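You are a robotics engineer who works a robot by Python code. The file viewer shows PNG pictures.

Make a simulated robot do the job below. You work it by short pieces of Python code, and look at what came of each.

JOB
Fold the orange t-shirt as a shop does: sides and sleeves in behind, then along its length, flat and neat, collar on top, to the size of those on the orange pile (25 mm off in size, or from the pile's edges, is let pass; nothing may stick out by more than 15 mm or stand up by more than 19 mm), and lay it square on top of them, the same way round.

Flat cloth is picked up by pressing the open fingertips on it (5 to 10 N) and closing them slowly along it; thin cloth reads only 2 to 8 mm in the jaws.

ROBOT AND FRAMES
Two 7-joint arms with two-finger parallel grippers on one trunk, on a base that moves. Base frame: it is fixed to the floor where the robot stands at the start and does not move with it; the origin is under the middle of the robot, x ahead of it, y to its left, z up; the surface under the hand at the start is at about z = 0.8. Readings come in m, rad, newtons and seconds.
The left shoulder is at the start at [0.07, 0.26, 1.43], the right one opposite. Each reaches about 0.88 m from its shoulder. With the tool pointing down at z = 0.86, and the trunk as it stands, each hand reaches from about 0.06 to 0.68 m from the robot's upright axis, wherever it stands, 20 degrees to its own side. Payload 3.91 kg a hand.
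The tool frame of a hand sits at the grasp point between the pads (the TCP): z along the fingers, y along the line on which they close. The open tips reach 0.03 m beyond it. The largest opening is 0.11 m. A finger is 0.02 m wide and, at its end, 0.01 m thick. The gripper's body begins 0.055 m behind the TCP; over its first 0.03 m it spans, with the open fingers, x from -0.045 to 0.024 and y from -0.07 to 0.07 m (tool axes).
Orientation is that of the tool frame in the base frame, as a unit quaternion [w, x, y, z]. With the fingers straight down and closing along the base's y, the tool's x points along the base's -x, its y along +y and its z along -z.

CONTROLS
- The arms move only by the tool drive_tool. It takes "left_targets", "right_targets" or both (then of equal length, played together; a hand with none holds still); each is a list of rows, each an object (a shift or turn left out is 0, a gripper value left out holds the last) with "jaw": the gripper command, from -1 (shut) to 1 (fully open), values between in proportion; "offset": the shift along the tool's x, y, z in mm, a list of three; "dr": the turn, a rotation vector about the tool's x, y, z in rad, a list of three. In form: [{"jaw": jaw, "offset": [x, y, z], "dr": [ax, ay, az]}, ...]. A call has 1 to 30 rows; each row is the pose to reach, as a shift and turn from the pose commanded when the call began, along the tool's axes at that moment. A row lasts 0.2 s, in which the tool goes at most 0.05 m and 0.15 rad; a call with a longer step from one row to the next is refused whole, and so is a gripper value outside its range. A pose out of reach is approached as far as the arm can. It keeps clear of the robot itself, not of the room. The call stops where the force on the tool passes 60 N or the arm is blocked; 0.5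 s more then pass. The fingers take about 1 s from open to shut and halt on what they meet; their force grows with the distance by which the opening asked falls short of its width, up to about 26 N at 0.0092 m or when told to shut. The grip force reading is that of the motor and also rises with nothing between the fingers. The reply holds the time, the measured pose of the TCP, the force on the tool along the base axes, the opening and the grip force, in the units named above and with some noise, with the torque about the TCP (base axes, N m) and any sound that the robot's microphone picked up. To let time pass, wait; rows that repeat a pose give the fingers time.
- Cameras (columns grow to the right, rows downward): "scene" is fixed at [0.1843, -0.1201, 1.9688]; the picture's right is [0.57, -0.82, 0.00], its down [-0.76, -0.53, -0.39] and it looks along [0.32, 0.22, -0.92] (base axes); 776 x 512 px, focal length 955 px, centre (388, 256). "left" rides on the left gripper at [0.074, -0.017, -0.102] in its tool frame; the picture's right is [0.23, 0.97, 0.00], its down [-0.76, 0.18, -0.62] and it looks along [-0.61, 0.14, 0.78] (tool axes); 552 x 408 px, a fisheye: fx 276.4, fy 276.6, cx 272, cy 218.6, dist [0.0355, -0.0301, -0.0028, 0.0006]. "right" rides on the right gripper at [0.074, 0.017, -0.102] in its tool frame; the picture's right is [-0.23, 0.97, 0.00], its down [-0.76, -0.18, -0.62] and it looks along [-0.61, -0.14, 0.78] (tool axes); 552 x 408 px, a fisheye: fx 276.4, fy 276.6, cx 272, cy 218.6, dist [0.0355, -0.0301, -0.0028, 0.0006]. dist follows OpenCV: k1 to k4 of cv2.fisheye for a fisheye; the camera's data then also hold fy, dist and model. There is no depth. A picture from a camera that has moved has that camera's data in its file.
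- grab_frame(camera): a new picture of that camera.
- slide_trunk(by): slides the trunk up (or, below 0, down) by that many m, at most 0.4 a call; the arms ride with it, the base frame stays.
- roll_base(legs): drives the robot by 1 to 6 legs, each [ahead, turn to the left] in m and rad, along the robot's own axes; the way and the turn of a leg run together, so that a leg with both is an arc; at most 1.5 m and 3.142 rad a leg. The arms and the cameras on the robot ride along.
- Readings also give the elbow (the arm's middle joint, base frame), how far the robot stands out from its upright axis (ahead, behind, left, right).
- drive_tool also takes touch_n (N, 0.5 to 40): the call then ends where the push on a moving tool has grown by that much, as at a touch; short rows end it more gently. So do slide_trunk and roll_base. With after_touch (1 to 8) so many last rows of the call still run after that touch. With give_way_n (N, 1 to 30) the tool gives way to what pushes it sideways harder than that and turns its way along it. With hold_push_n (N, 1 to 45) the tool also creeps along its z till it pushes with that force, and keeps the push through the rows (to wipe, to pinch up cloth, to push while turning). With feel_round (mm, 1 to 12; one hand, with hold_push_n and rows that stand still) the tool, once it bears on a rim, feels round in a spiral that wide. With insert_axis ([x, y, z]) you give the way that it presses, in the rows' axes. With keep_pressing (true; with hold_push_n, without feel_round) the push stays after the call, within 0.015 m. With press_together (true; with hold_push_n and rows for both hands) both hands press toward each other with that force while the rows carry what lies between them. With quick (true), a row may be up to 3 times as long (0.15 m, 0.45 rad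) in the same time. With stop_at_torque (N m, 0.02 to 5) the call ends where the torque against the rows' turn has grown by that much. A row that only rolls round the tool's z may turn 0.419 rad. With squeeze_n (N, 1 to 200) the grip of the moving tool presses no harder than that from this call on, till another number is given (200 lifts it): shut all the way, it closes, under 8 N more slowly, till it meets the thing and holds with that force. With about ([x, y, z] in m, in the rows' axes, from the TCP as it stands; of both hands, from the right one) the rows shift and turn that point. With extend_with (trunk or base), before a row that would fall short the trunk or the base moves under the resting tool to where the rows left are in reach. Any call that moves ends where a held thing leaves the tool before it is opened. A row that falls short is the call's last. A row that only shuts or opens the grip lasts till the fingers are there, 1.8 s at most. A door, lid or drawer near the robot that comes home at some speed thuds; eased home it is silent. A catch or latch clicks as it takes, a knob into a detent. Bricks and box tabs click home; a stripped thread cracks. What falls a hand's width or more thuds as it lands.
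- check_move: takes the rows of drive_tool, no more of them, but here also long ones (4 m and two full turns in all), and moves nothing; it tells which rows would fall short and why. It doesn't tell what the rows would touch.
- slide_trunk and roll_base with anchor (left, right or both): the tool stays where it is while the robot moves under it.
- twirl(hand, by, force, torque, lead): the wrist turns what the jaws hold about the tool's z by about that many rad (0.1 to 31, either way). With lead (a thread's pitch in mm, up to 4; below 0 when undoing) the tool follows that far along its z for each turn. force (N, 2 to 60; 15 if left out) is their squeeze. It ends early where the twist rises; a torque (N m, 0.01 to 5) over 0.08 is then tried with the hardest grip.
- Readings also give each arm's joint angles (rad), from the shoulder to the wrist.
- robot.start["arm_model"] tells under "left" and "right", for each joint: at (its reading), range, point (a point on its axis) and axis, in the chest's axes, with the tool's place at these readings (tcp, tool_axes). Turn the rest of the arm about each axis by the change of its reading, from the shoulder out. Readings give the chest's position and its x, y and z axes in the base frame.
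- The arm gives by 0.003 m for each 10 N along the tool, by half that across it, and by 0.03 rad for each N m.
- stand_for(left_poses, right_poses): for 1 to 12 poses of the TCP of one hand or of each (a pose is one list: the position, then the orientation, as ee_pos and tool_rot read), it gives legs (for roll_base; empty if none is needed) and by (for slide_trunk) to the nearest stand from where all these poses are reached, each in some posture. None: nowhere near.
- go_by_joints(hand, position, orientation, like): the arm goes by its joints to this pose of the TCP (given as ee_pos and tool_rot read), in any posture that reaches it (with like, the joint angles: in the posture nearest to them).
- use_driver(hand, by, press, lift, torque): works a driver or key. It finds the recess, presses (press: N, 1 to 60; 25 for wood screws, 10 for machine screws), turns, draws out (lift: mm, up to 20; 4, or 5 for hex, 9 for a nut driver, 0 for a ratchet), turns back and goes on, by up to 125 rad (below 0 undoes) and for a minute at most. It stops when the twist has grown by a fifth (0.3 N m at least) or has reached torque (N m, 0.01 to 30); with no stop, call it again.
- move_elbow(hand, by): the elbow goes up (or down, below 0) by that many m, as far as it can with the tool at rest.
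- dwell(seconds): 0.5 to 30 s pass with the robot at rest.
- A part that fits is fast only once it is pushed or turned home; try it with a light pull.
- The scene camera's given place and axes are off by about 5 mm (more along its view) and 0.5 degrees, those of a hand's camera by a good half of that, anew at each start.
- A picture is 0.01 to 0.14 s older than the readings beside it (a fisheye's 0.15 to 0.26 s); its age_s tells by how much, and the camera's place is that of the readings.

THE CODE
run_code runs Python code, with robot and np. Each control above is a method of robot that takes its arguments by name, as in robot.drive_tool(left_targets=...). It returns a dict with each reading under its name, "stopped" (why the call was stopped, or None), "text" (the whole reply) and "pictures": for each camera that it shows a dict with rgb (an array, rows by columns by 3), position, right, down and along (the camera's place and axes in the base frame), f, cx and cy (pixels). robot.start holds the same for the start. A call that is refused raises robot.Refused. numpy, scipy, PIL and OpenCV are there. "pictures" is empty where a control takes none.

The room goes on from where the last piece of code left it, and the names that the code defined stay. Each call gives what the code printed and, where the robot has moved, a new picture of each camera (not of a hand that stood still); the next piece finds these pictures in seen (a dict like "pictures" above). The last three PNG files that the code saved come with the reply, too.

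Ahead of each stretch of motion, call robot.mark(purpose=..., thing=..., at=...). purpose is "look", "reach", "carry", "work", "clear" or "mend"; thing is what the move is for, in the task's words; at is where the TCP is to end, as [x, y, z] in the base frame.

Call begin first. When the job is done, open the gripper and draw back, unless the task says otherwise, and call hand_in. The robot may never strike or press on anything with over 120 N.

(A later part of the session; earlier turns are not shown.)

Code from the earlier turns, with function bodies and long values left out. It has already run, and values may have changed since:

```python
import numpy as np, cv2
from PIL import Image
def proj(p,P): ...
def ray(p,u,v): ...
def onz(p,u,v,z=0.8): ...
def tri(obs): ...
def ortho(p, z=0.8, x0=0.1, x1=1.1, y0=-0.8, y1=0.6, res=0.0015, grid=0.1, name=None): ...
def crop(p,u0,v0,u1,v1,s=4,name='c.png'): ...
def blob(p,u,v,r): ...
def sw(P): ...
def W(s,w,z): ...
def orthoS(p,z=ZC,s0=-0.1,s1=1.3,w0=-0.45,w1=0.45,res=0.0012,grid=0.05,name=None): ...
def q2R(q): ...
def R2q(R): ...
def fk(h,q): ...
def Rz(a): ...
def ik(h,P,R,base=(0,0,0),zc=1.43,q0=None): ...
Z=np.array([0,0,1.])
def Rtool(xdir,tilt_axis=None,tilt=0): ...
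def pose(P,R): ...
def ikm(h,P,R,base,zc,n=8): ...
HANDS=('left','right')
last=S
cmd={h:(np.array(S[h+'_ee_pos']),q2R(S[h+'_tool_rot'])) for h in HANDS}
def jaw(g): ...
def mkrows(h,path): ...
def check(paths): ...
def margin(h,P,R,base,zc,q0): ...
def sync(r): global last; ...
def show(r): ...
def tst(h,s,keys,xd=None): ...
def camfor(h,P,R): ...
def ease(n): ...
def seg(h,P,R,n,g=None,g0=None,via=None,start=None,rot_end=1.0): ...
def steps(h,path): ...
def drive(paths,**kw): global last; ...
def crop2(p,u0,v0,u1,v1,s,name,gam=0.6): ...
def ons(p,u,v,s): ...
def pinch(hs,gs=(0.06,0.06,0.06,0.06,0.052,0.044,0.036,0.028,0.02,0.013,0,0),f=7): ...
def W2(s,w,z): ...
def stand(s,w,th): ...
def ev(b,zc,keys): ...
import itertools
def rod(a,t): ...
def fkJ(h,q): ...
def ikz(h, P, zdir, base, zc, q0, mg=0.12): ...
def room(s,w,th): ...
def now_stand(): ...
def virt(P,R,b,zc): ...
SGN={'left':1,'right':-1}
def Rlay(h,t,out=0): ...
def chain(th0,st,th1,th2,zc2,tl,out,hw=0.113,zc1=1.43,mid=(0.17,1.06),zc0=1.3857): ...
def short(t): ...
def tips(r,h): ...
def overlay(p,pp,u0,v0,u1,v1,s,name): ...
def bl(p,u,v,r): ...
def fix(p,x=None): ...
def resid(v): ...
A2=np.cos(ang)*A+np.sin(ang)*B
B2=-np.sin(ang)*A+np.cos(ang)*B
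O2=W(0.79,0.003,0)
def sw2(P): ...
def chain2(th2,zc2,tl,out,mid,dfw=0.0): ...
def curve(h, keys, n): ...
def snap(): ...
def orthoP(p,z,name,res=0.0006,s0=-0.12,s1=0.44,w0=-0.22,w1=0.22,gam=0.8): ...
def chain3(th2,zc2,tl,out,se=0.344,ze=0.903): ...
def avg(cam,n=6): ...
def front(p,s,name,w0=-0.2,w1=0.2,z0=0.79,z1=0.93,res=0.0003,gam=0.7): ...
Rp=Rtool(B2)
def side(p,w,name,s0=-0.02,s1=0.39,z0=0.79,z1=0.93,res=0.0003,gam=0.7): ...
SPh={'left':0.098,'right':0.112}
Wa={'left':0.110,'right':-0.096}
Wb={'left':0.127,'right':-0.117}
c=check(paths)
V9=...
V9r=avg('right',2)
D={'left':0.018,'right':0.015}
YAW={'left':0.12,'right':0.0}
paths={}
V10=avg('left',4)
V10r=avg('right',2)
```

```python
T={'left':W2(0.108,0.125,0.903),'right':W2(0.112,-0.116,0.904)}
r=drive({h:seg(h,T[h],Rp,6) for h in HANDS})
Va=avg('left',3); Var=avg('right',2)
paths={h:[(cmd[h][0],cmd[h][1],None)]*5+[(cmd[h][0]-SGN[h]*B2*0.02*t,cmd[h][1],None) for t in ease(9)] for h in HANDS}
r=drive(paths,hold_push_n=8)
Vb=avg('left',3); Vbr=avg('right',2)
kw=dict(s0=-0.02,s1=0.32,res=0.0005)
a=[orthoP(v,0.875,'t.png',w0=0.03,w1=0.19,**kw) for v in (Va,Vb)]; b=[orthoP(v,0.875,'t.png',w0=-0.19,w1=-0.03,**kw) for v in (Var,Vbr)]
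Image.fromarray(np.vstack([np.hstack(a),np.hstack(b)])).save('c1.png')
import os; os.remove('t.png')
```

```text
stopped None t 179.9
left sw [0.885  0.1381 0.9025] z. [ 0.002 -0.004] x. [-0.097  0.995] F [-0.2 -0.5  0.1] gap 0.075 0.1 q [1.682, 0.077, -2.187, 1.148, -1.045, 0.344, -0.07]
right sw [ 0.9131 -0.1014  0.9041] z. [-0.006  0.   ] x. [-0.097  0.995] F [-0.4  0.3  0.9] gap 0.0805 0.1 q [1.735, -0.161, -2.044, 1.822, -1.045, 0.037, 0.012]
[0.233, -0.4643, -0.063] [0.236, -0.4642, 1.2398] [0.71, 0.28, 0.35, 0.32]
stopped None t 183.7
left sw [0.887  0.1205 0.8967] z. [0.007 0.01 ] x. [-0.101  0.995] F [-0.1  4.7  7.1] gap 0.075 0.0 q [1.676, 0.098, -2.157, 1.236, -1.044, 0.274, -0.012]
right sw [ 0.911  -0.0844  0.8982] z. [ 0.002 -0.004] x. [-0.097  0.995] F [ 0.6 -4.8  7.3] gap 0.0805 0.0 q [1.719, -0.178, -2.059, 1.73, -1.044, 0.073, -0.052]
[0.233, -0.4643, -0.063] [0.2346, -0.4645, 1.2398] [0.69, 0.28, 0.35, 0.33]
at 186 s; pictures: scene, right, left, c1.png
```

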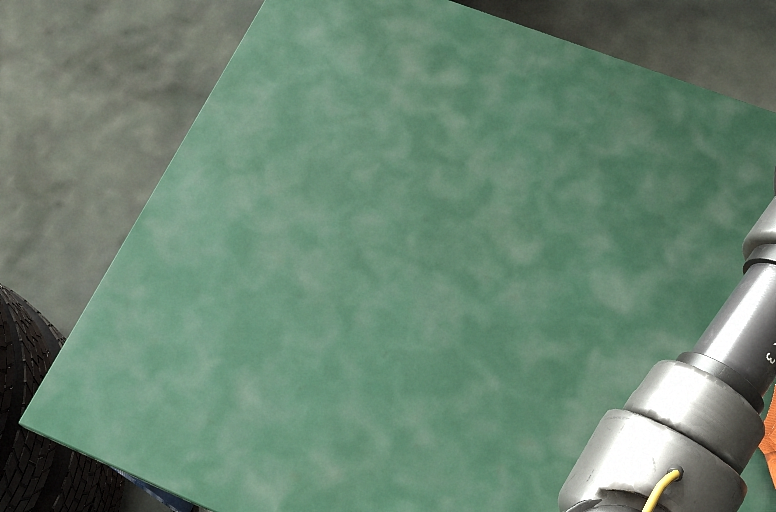

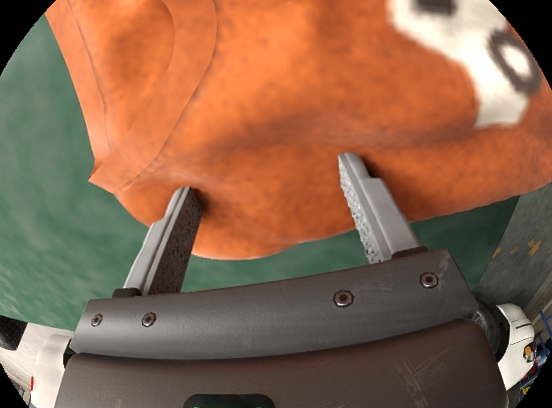

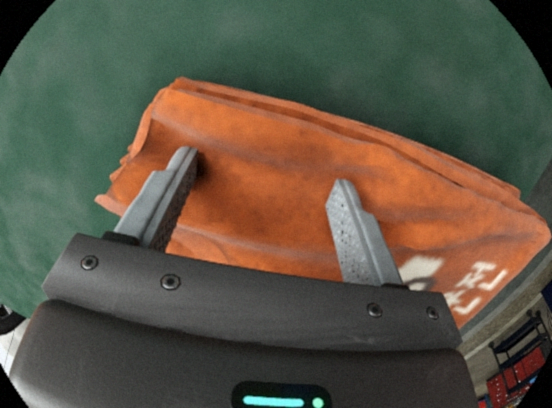

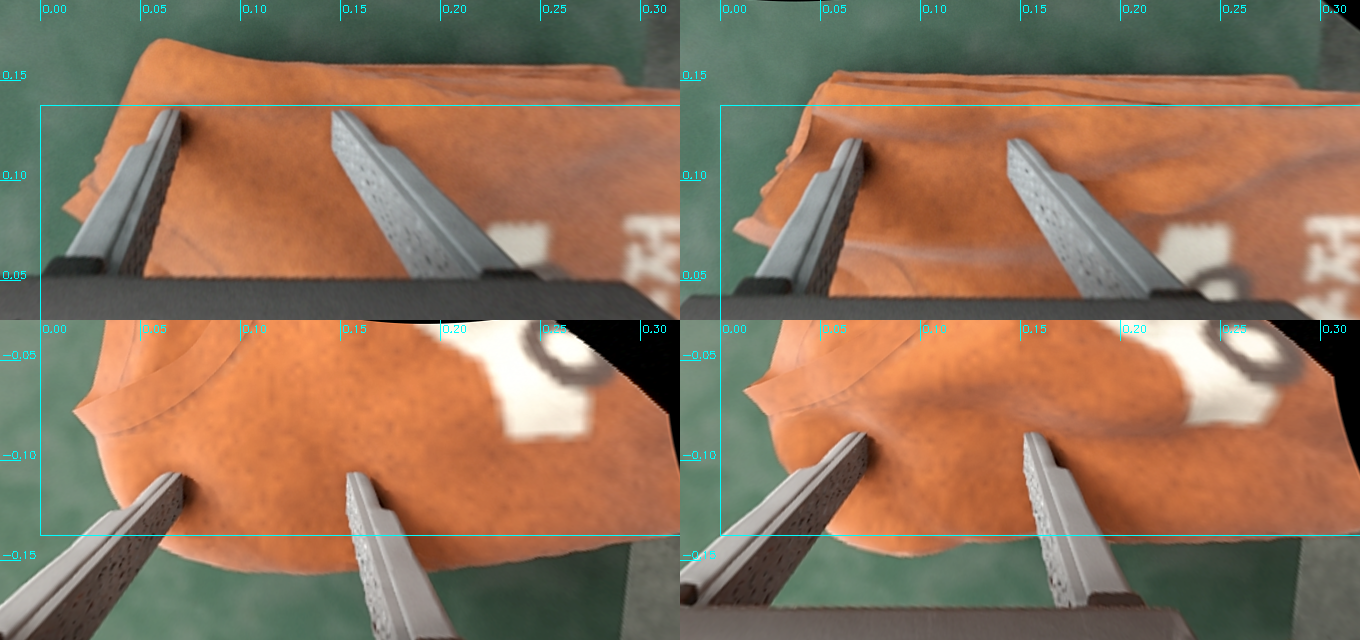

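```python
paths={}
for h in HANDS:
    P,R=cmd[h]; pp=[(P+Z*dz,R,None) for dz in (0.003,0.009,0.02,0.035)]
    T=W2(0.14,0.072,1.10) if h=='left' else W2(0.14,-0.17,1.06)
    pp+=seg(h,T,Rp,8,g=0.11,g0=0.08,start=pp[-1][:2],via=P+Z*0.12); paths[h]=pp
c=check(paths); print(short(c))
if 'every row' in c:
    r=drive(paths); V11=avg('left',5); V11r=avg('right',3); orthoP(V11,0.88,'c1.png'); orthoP(V11r,0.88,'c2.png')
```

```text
every row is in reach
stopped None t 192.5
left sw [0.9235 0.0879 1.0952] z. [-0.007 -0.01 ] x. [-0.097  0.995] F [ 0.   0.1 -0.4] gap 0.11 0.1 q [2.053, 0.035, -2.072, 1.33, -1.227, 0.588, 0.075]
right sw [ 0.947  -0.1498  1.0571] z. [0.    0.006] x. [-0.105  0.994] F [-0.6 -0.4  0.3] gap 0.11 0.1 q [2.047, 0.016, -1.778, 2.162, -1.138, 0.281, 0.211]
[0.233, -0.4643, -0.063] [0.2365, -0.464, 1.2382] [0.67, 0.28, 0.33, 0.32]
at 193 s; pictures: scene, right, left, c1.png, c2.png
```

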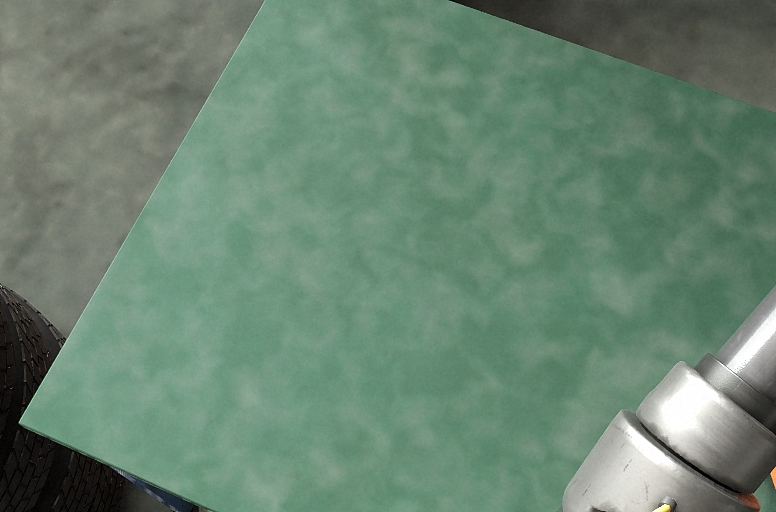

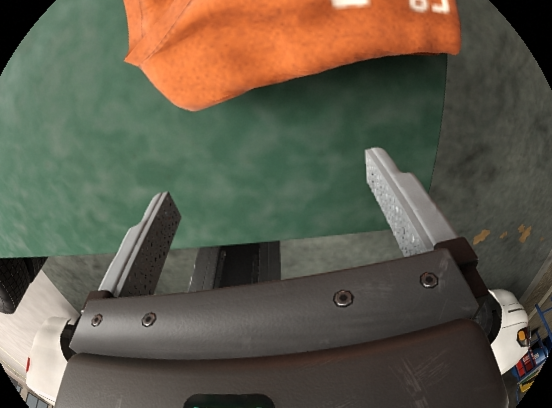

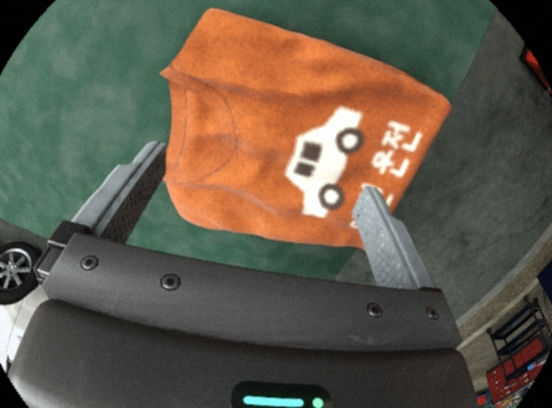

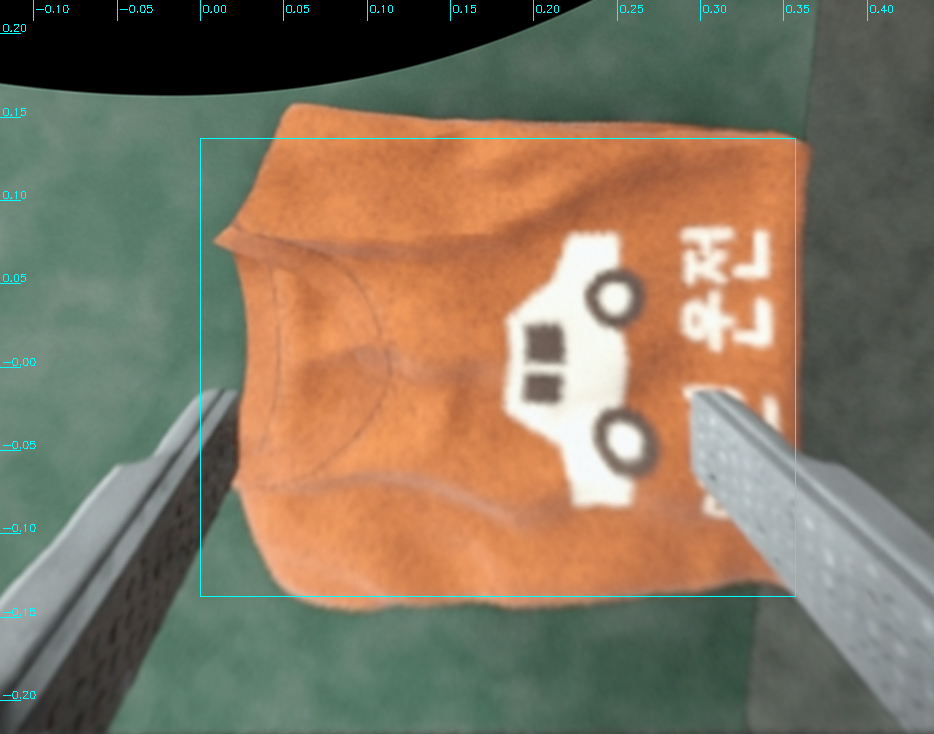

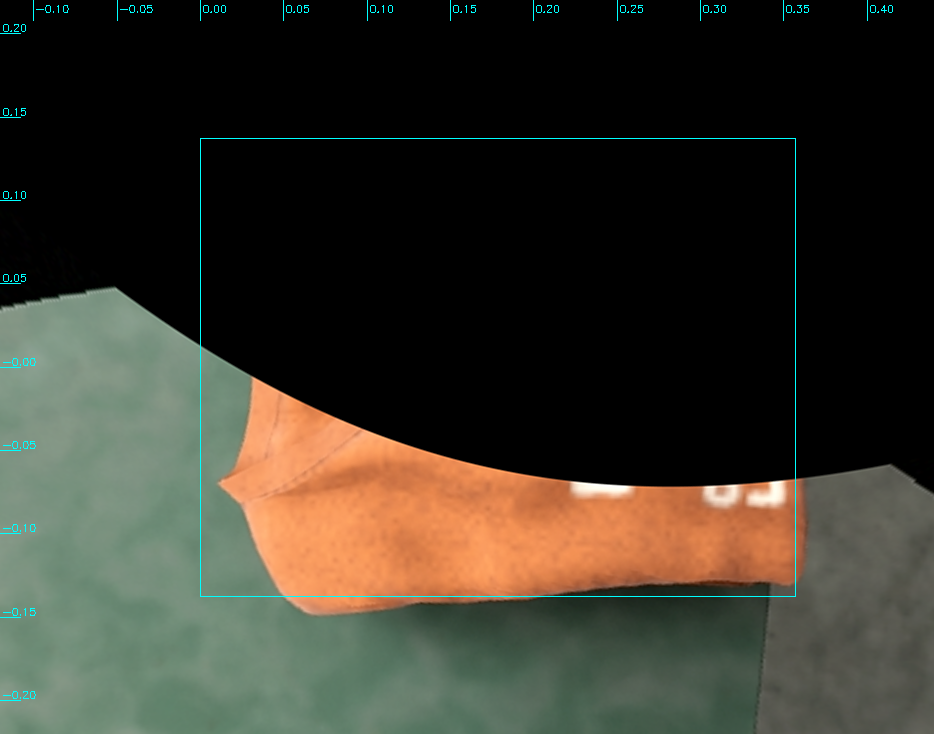

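```python
Rlook=Rtool(-A2,B2,-1.25); TLK=W2(-0.06,0.017,0.942)
def look_front(n=20,via=None):
    pp=seg('left',TLK,Rlook,n,g=0.11,g0=last['left_finger_gap'],via=W2(-0.02,0.05,1.08) if via is None else via); c=check({'left':pp}); print(steps('left',pp),short(c))
    if 'every row' in c:
        robot.mark(purpose='look',thing='orange t-shirt, height and width at the collar end',at=[float(x) for x in TLK])
        drive({'left':pp}); V=avg('left',6); print(sw2(fix(V)['position'])); return V
V12=look_front(); front(V12,0.06,'c1.png',z1=0.93,z0=0.82); front(V12,0.06,'c2.png',0.04,0.18,0.83,0.92,0.00013); front(V12,0.06,'c3.png',-0.18,-0.04,0.83,0.92,0.00013);
```

```text
(np.float64(0.019), 0.128) every row is in reach
stopped None t 197.0
left sw [0.7289 0.014  0.9419] z. [0.942 0.097] x. [-0.319 -0.03 ] F [ 1.4  0.3 -1.2] gap 0.11 0.0 q [1.031, 1.218, -1.681, 2.016, -0.016, 0.284, 0.991]
right sw [ 0.9471 -0.1499  1.0569] z. [0.    0.004] x. [-0.105  0.994] F [-0.1 -0.4  0. ] gap 0.11 0.1 q [2.047, 0.016, -1.778, 2.162, -1.14, 0.281, 0.209]
[0.233, -0.4643, -0.063] [0.2361, -0.4642, 1.238] [0.53, 0.28, 0.68, 0.32]
[-0.18091867  0.0020461   0.90293801]
at 197 s; pictures: scene, left, c1.png, c2.png, c3.png
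```

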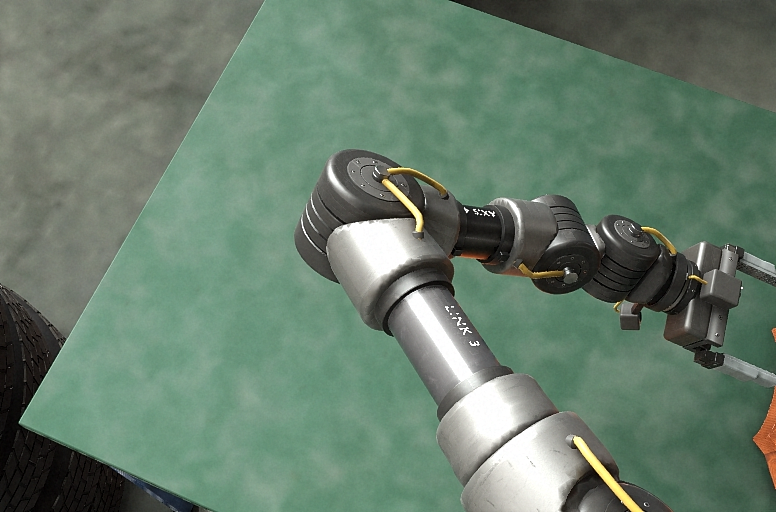

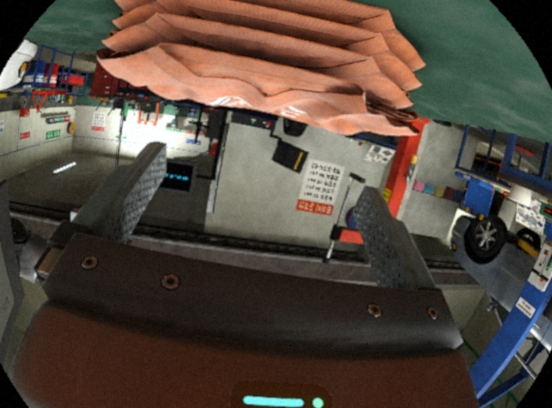

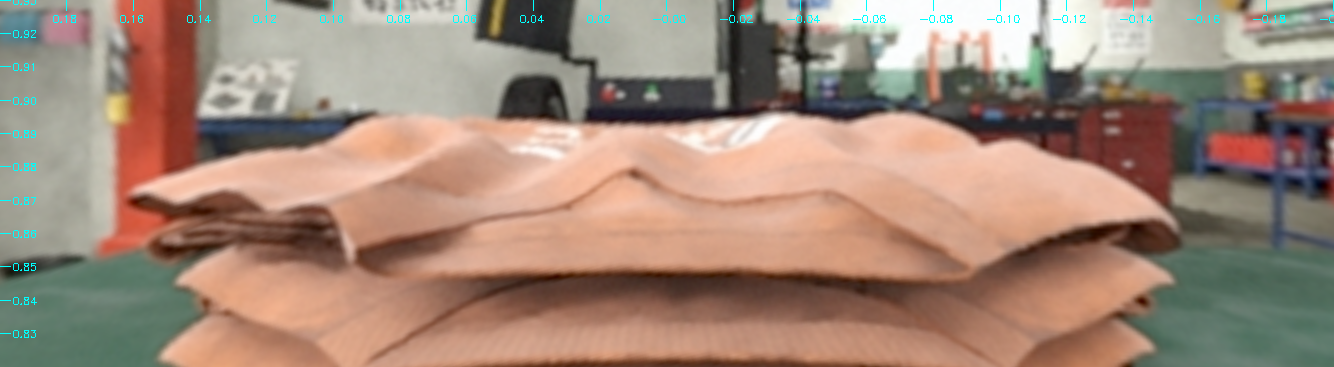

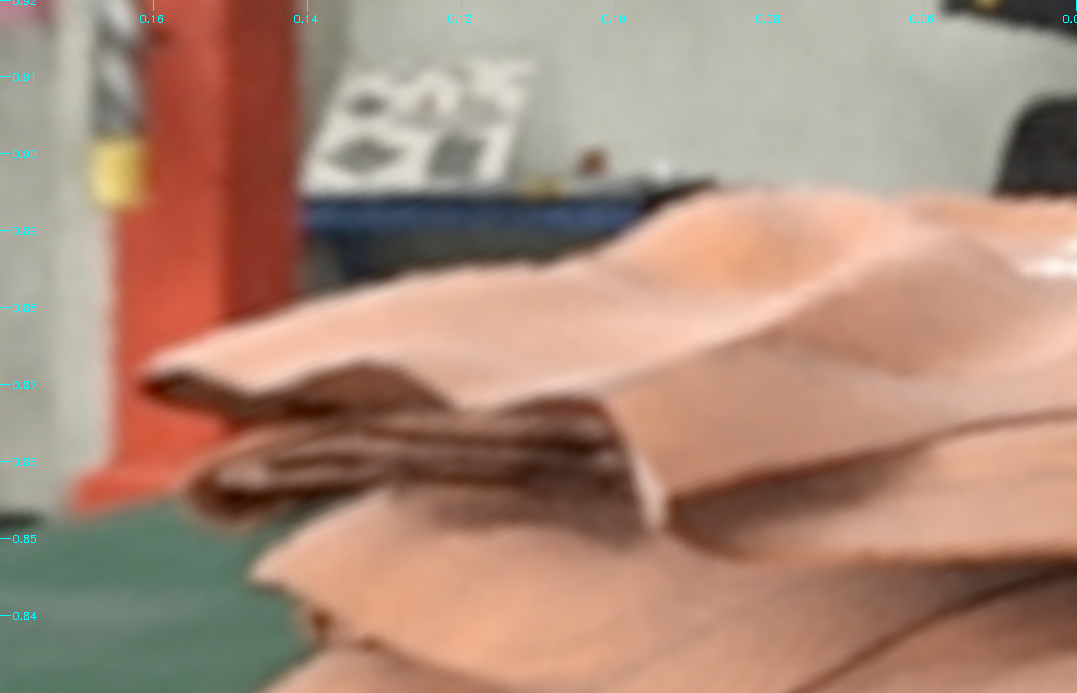

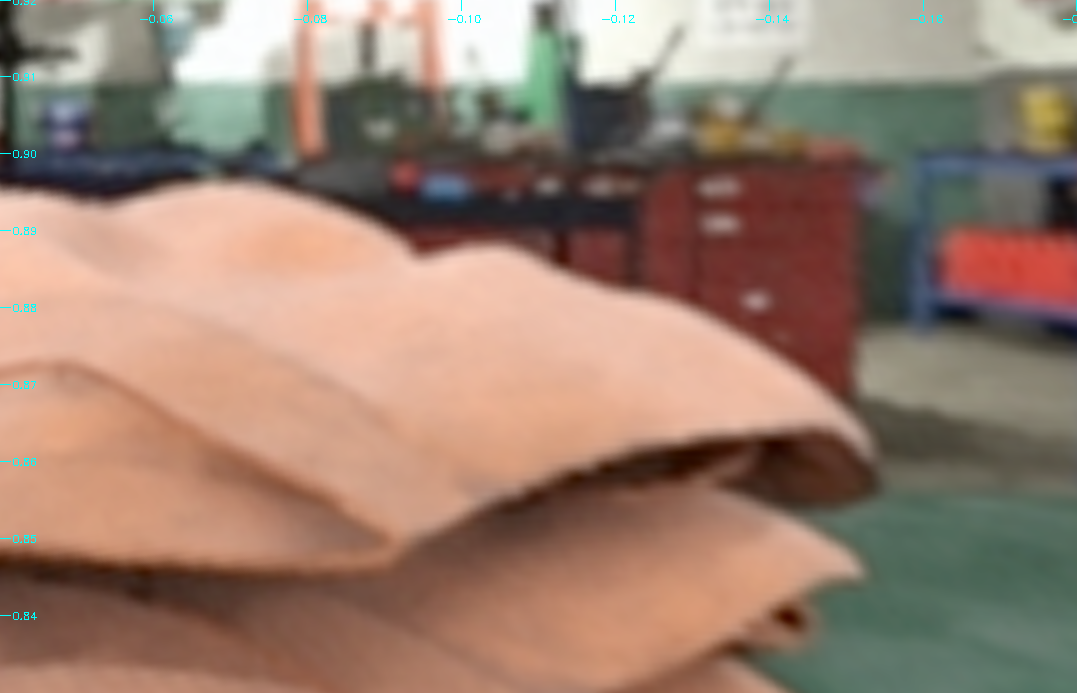

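```python
robot.mark(purpose='mend',thing='orange t-shirt, slide the shoulder corners in',at=[float(x) for x in W2(0.088,-0.106,0.897)])
T={'left':W2(0.085,0.128,0.906),'right':W2(0.088,-0.125,0.906)}
paths={'left':seg('left',T['left']+Z*0.025,Rp,18,g=0.028,g0=0.11,via=W2(-0.03,0.11,1.07)),
       'right':seg('right',T['right']+Z*0.025,Rp,18,g=0.028,g0=0.11,via=W2(0.10,-0.14,0.99))}
for h in HANDS: paths[h]+=[(T[h]+Z*dz,Rp,None) for dz in (0.018,0.01,0.004,0)]
c=check(paths); print(short(c),[steps(h,paths[h]) for h in HANDS])
if 'every row' in c:
    r=drive(paths)
    D={'left':0.024,'right':0.020}
    paths={h:[(cmd[h][0],cmd[h][1],None)]*6+[(cmd[h][0]-SGN[h]*B2*D[h]*t,cmd[h][1],None) for t in ease(10)] for h in HANDS}
    r=drive(paths,hold_push_n=8)
    Vb=avg('left',3); Vbr=avg('right',2); orthoP(Vb,0.87,'c1.png',w0=0.0,s1=0.36); orthoP(Vbr,0.87,'c2.png',w1=0.0,s1=0.36)
```

```text
every row is in reach [(np.float64(0.02), 0.142), (np.float64(0.012), 0.0)]
stopped None t 201.8
left sw [0.862  0.1394 0.9064] z. [-0.    -0.002] x. [-0.103  0.995] F [-0.1 -0.1  0. ] gap 0.0285 0.0 q [1.714, 0.134, -2.204, 1.229, -1.026, 0.332, -0.052]
right sw [ 0.8904 -0.1099  0.9035] z. [0.002 0.004] x. [-0.105  0.994] F [-0.1 -0.4  1.3] gap 0.028 0.0 q [1.731, -0.218, -2.023, 1.81, -1.065, 0.038, 0.052]
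[0.233, -0.4643, -0.063] [0.2361, -0.4641, 1.2379] [0.7, 0.28, 0.37, 0.33]
stopped None t 205.8
left sw [0.8644 0.1167 0.8967] z. [0.003 0.012] x. [-0.107  0.994] F [-0.9  4.6  7.2] gap 0.0283 0.1 q [1.7, 0.155, -2.173, 1.33, -1.025, 0.248, 0.017]
right sw [ 0.8878 -0.0924  0.8967] z. [0.002 0.002] x. [-0.105  0.994] F [-0.1 -4.4  8.1] gap 0.0278 0.0 q [1.714, -0.23, -2.04, 1.721, -1.056, 0.066, -0.016]
[0.233, -0.4643, -0.063] [0.2345, -0.4645, 1.2379] [0.68, 0.28, 0.37, 0.33]
at 208 s; pictures: scene, right, left, c1.png, c2.png
```

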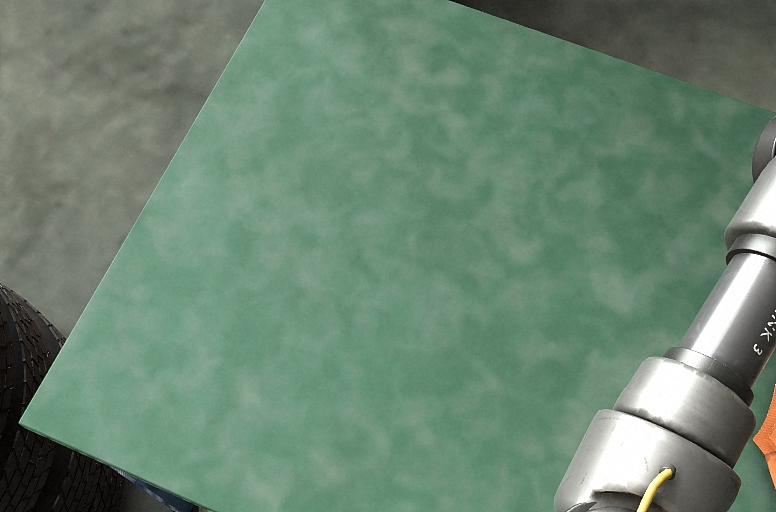

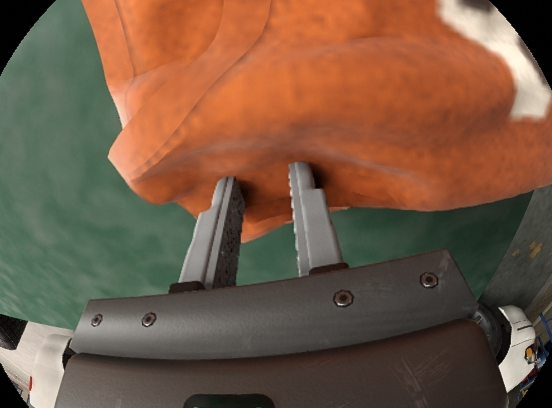

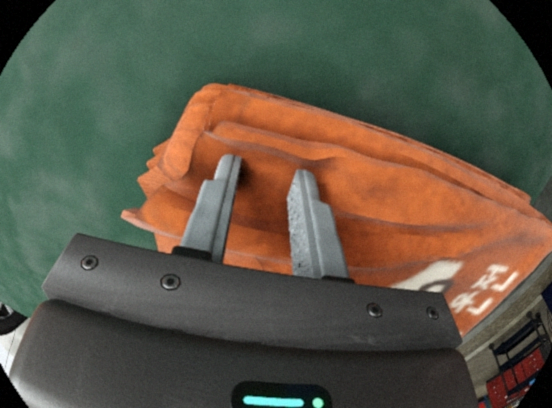

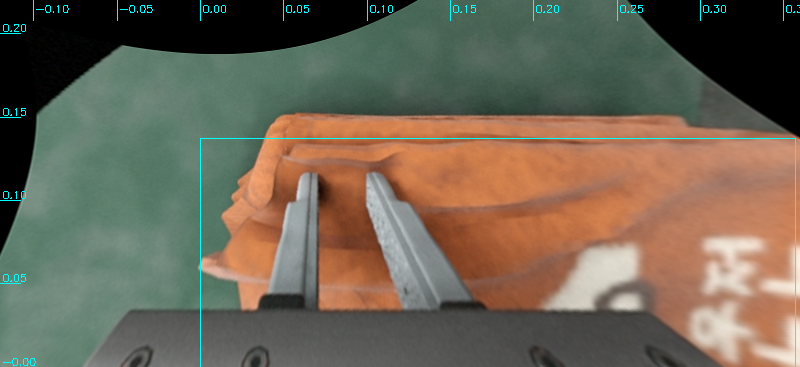

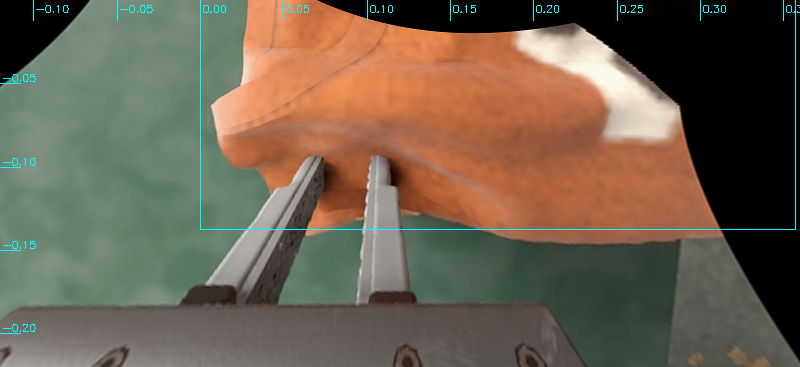

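```python
def lift_look():
    paths={}
    for h in HANDS:
        P,R=cmd[h]; pp=[(P+Z*dz,R,None) for dz in (0.003,0.009,0.02,0.035)]
        T=W2(0.13,0.072,1.10) if h=='left' else W2(0.14,-0.17,1.06)
        pp+=seg(h,T,Rp,8,g=0.11,g0=last[h+'_finger_gap'],start=pp[-1][:2],via=P+Z*0.12); paths[h]=pp
    c=check(paths); print(short(c))
    if 'every row' in c:
        drive(paths); a=avg('left',5); b=avg('right',3); orthoP(a,0.88,'c1.png'); orthoP(b,0.875,'c2.png',w1=0.0); return a,b
V13,V13r=lift_look()
```

```text
every row is in reach
stopped None t 213.3
left sw [0.9126 0.088  1.0966] z. [-0.005 -0.012] x. [-0.097  0.995] F [ 0.   0.  -0.1] gap 0.1098 0.0 q [2.044, 0.07, -2.039, 1.354, -1.258, 0.565, 0.059]
right sw [ 0.9473 -0.1501  1.0571] z. [0.    0.006] x. [-0.099  0.995] F [-0.1 -0.2  0. ] gap 0.11 0.1 q [2.035, 0.019, -1.763, 2.162, -1.157, 0.279, 0.213]
[0.233, -0.4643, -0.063] [0.2362, -0.4641, 1.2378] [0.67, 0.28, 0.34, 0.32]
at 213 s; pictures: scene, right, left, c1.png, c2.png
```

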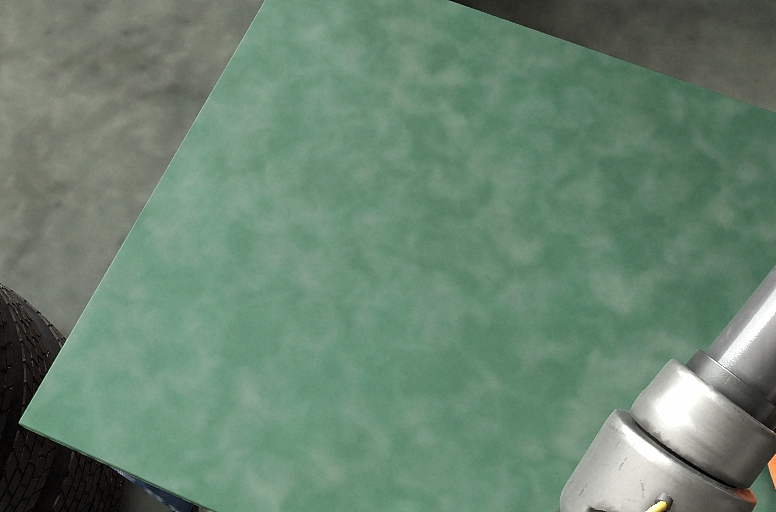

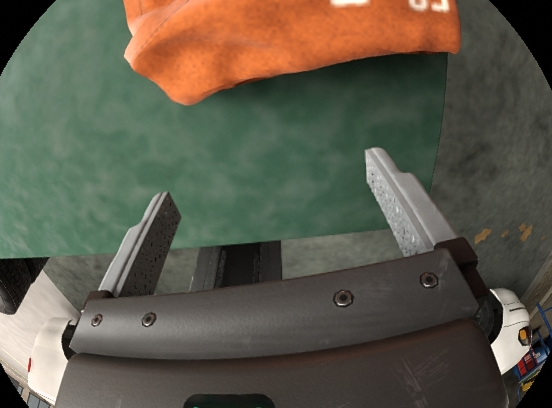

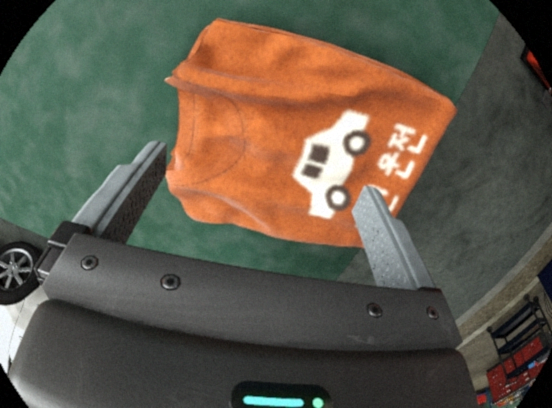

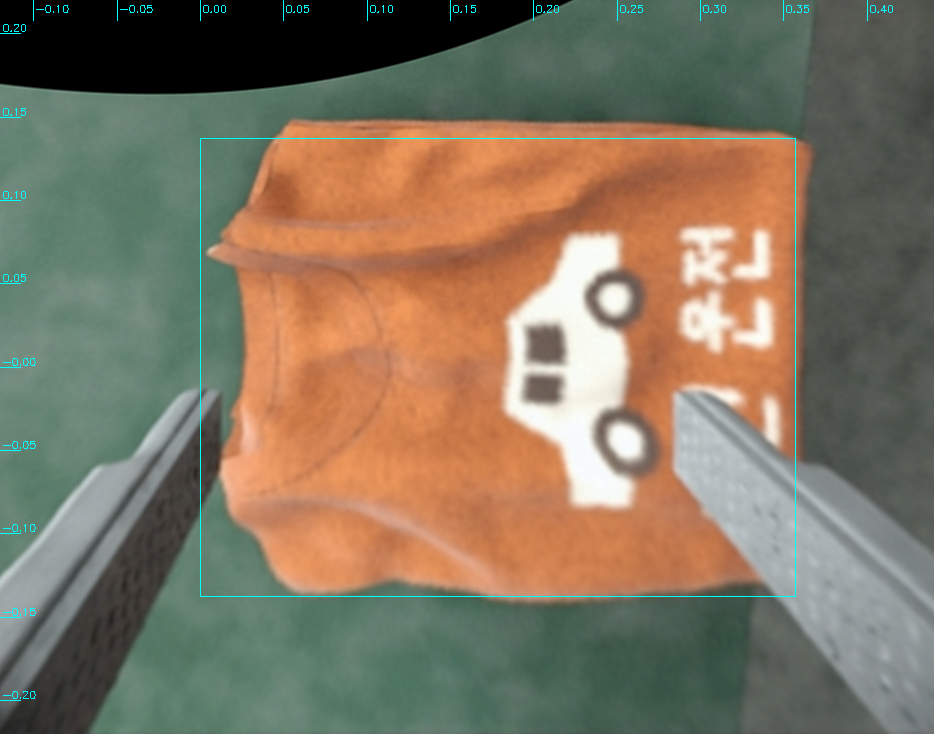

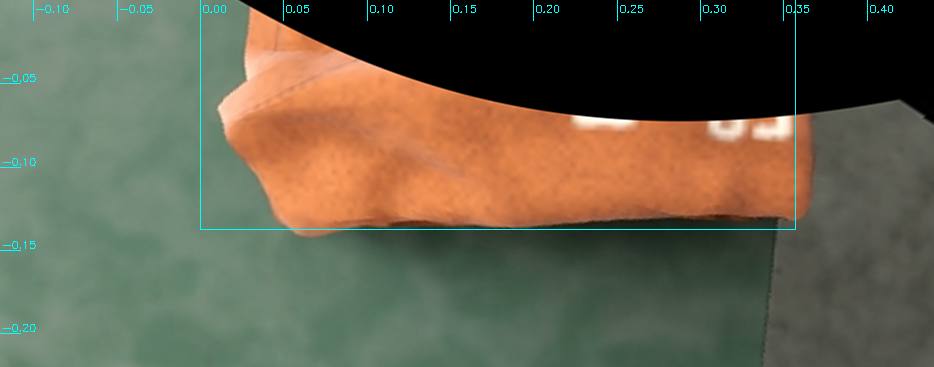

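```python
V14=look_front(); front(V14,0.06,'c1.png',z1=0.93,z0=0.82); front(V14,0.06,'c2.png',0.02,0.16,0.83,0.92,0.00013); front(V14,0.06,'c3.png',-0.16,-0.02,0.83,0.92,0.00013);
```

```text
(np.float64(0.018), 0.128) every row is in reach
stopped None t 217.6
left sw [0.7277 0.0141 0.9396] z. [0.944 0.081] x. [-0.317 -0.037] F [ 1.3  0.5 -1.1] gap 0.1098 0.1 q [1.005, 1.215, -1.648, 1.997, -0.035, 0.312, 0.99]
right sw [ 0.947  -0.1502  1.057 ] z. [0.    0.004] x. [-0.099  0.995] F [-0.3 -0.3  0.2] gap 0.11 0.0 q [2.033, 0.017, -1.765, 2.162, -1.157, 0.279, 0.215]
[0.233, -0.4643, -0.063] [0.236, -0.464, 1.2387] [0.53, 0.28, 0.68, 0.32]
[-0.18226846  0.00353885  0.9001996 ]
at 218 s; pictures: scene, left, c1.png, c2.png, c3.png
```

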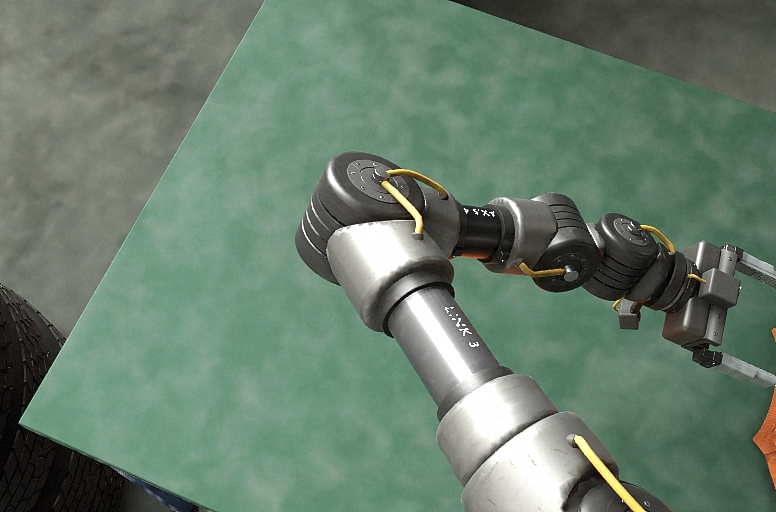

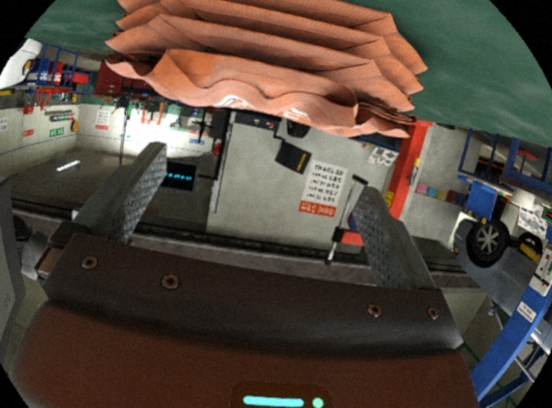

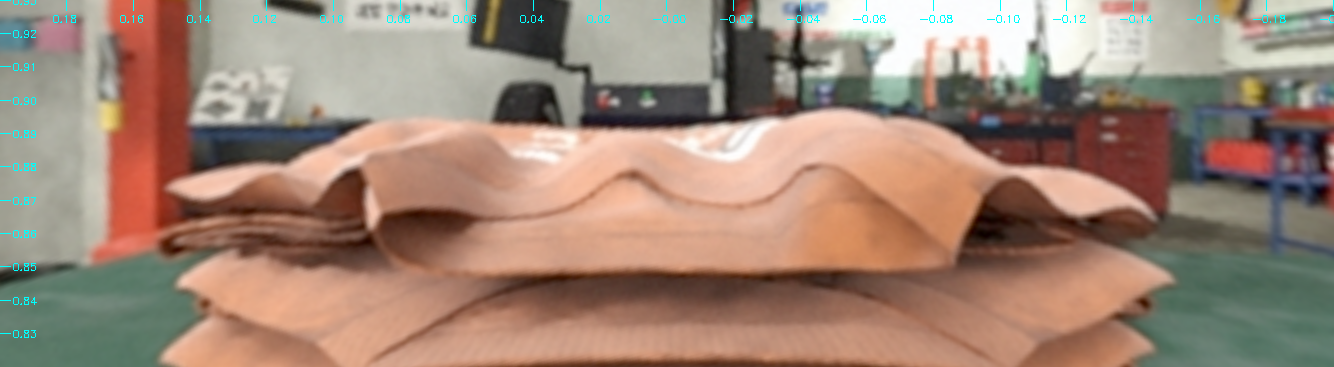

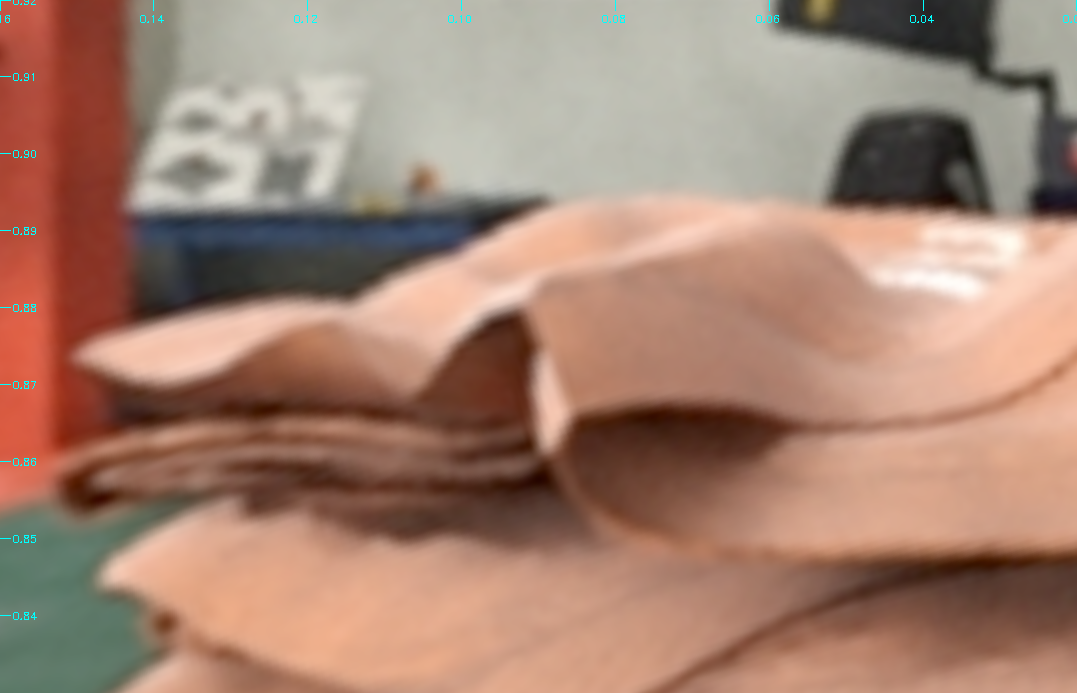

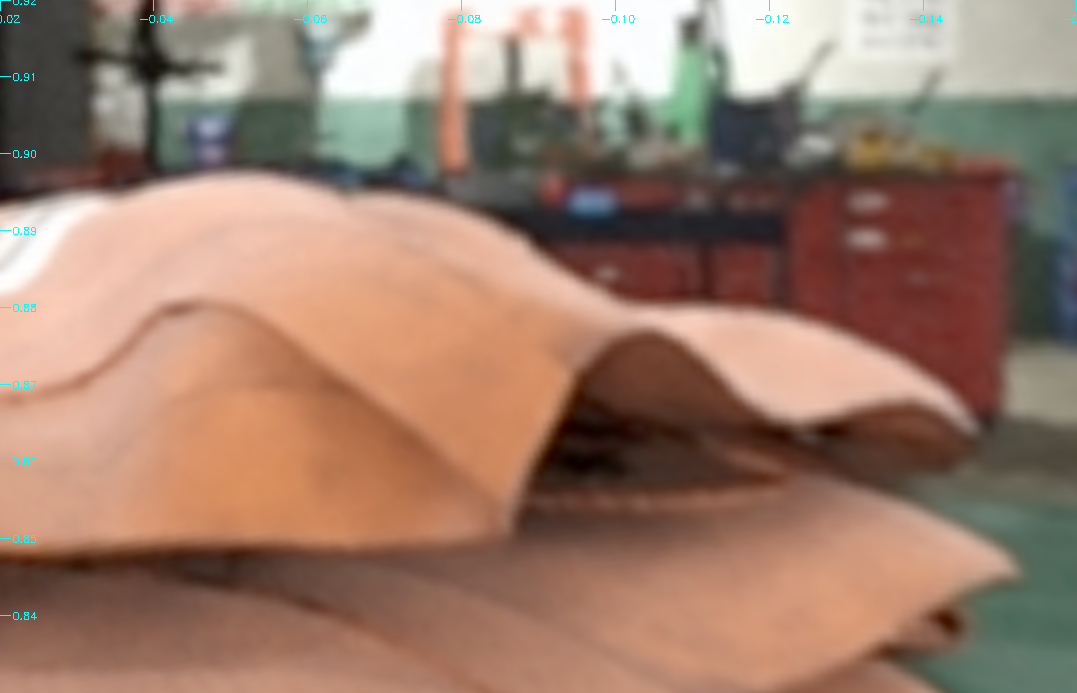

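```python
def warp(p,z,ss,ws):
    Wg,Sg=np.meshgrid(ws,ss,indexing='ij'); P=O2+Sg[...,None]*A2+Wg[...,None]*B2+Z*z
    uv=proj(p,P).astype(np.float32); rgb=p['rgb'].astype(np.float32)
    g=np.log(rgb[...,0]+rgb[...,1]+10); ok=((rgb[...,0]>rgb[...,1]*1.12)|(rgb.min(-1)>170)).astype(np.float32)
    return cv2.remap(g,uv[...,0],uv[...,1],cv2.INTER_CUBIC),cv2.remap(ok,uv[...,0],uv[...,1],cv2.INTER_LINEAR)
def hmap(views,pairs=None,res=0.001,sig=5,name='c1.png'):
    ss=np.arange(-0.01,0.38,res); ws=np.arange(0.16,-0.16,-res); zs=np.arange(0.852,0.908,0.001); vs=[fix(v) for v in views]; C=[]
    G=lambda a,s:cv2.GaussianBlur(a,(0,0),s)
    pairs=pairs or list(itertools.combinations(range(len(vs)),2))
    for z in zs:
        im=[warp(v,z,ss,ws) for v in vs]; hp=[np.clip(G(a,0.9)-G(a,3),-0.03,0.03) for a,o in im]; num=0;den=0
        for i,j in pairs:
            m=(G(im[i][1]*im[j][1],2)>0.6).astype(np.float32)
            n=G(hp[i]*hp[j]*m,sig)/np.sqrt(G(hp[i]**2*m,sig)*G(hp[j]**2*m,sig)+1e-12); wgt=G(m,sig); num=num+n*wgt; den=den+wgt
        C.append(num/np.maximum(den,0.7))
    C=np.array(C); H=zs[C.argmax(0)]; Q=C.max(0); H=cv2.medianBlur(H.astype(np.float32),5)
    col=cv2.applyColorMap(np.clip((H-0.86)/0.04*255,0,255).astype(np.uint8),cv2.COLORMAP_JET)[...,::-1].copy(); col[Q<0.45]=0
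    col=cv2.resize(col,None,fx=2.5,fy=2.5,interpolation=cv2.INTER_NEAREST)
    for s in np.arange(0.02,0.37,0.03):
        for w in np.arange(-0.135,0.14,0.018):
            i=int((0.16-w)/res); j=int((s+0.01)/res)
            if Q[i,j]>0.45: cv2.putText(col,'%d'%round(H[i,j]*1000-800),(int(j*2.5)-8,int(i*2.5)+4),0,0.4,(0,0,0),1)
    for s in np.arange(0,0.37,0.05): cv2.putText(col,'%.2f'%s,(int((s+0.01)/res*2.5)-12,12),0,0.4,(255,255,255),1)
    for w in np.arange(-0.15,0.16,0.05): cv2.putText(col,'%.2f'%w,(0,int((0.16-w)/res*2.5)+4),0,0.4,(255,255,255),1)
    Image.fromarray(col).save(name); h=H[Q>0.5]; print('cover',(Q>0.5).mean(),'pct',np.round(np.percentile(h,[5,25,50,75,95,99]),4)); return H,Q
H,Q=hmap([V13,V13r])
```

```text
cover 0.12451923076923077 pct [0.857 0.879 0.889 0.893 0.898 0.902]
at 218 s; pictures: c1.png
```

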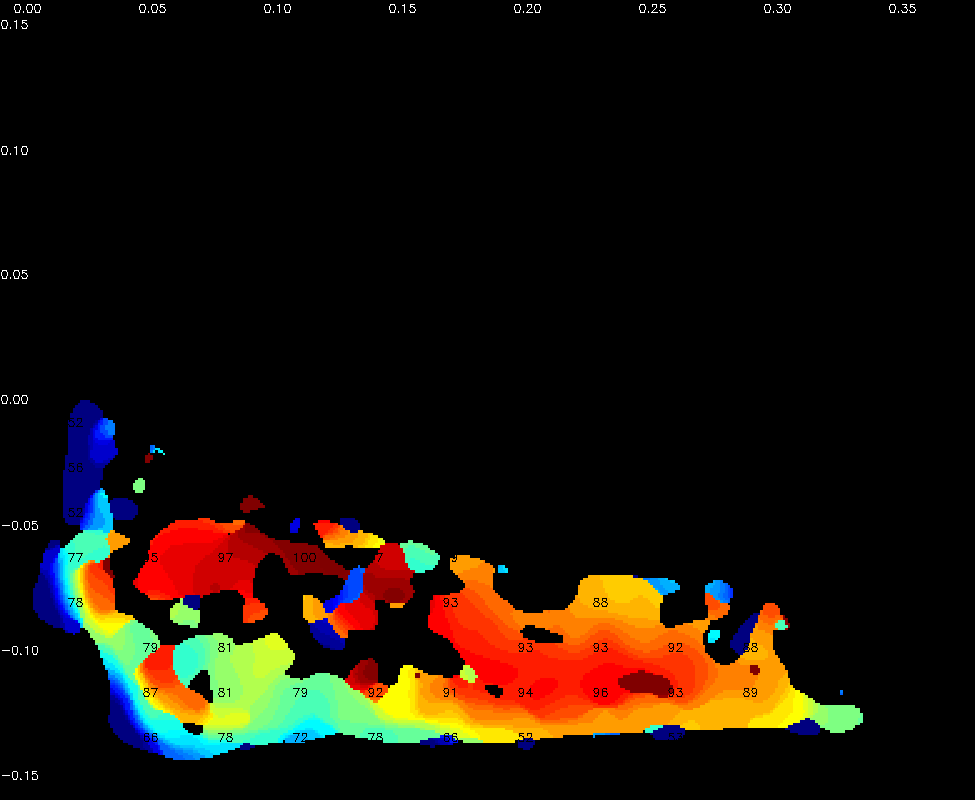

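```python
robot.mark(purpose='mend',thing='orange t-shirt, smooth the wave by the collar',at=[float(x) for x in W2(0.122,-0.12,0.897)])
T=W2(0.122,-0.11,0.904)
pp=seg('right',T+Z*0.022,Rp,9,g=0.028,g0=0.11,via=W2(0.125,-0.12,0.99))+[(T+Z*dz,Rp,None) for dz in (0.015,0.008,0.003,0)]
c=check({'right':pp}); print(short(c))
if 'every row' in c:
    r=drive({'right':pp}); P,R=cmd['right']
    r=drive({'right':[(P,R,None)]*5+[(P-B2*0.0105*t,R,None) for t in ease(6)]},hold_push_n=7)
    P,R=cmd['right']
    pp=[(P+Z*dz,R,None) for dz in (0.003,0.009,0.02,0.035)]
    pp+=seg('right',W2(0.14,-0.15,1.06),Rp,8,g=0.11,g0=0.028,start=pp[-1][:2],via=P+Z*0.12)
    r=drive({'right':pp})
    V15=avg('left',6); V15r=avg('right',3)
    a=front(V14,0.06,'c1.png',z1=0.92,z0=0.83); b=front(V15,0.06,'c1.png',z1=0.92,z0=0.83); Image.fromarray(np.vstack([a,b])).save('c1.png'); orthoP(V15r,0.875,'c2.png',w1=0.0)
```

```text
every row is in reach
stopped None t 220.6
left sw [0.7277 0.0141 0.9398] z. [0.945 0.082] x. [-0.316 -0.036] F [ 1.4  0.4 -1.2] gap 0.1098 0.1 q [1.007, 1.215, -1.648, 1.998, -0.037, 0.312, 0.99]
right sw [ 0.9225 -0.0918  0.9014] z. [-0.002  0.006] x. [-0.099  0.995] F [ 0.2 -0.1  1.4] gap 0.0283 0.0 q [1.716, -0.133, -2.03, 1.801, -1.072, 0.03, -0.037]
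[0.233, -0.4643, -0.063] [0.2361, -0.4641, 1.2381] [0.53, 0.28, 0.68, 0.32]
stopped None t 223.3
left sw [0.7276 0.014  0.9398] z. [0.944 0.08 ] x. [-0.318 -0.036] F [ 1.2  0.5 -1.2] gap 0.1098 0.1 q [1.007, 1.215, -1.648, 1.998, -0.037, 0.312, 0.99]
right sw [ 0.9235 -0.1012  0.896 ] z. [-0.003  0.01 ] x. [-0.099  0.995] F [-0.7  1.8  5.1] gap 0.0283 0.1 q [1.703, -0.129, -2.033, 1.834, -1.072, -0.003, -0.012]
[0.233, -0.4643, -0.063] [0.2359, -0.4639, 1.2381] [0.53, 0.28, 0.68, 0.32]
stopped None t 226.3
left sw [0.7278 0.0141 0.9398] z. [0.944 0.08 ] x. [-0.318 -0.036] F [ 1.2  0.3 -1.3] gap 0.1098 0.1 q [1.007, 1.215, -1.648, 1.998, -0.037, 0.312, 0.99]
right sw [ 0.9441 -0.1324  1.0584] z. [ 0.002 -0.006] x. [-0.097  0.995] F [-0.3 -0.6  0.3] gap 0.1095 0.0 q [2.025, 0.009, -1.772, 2.08, -1.178, 0.309, 0.141]
[0.233, -0.4643, -0.063] [0.2361, -0.4641, 1.2382] [0.53, 0.28, 0.68, 0.32]
at 226 s; pictures: scene, right, c1.png, c2.png
```

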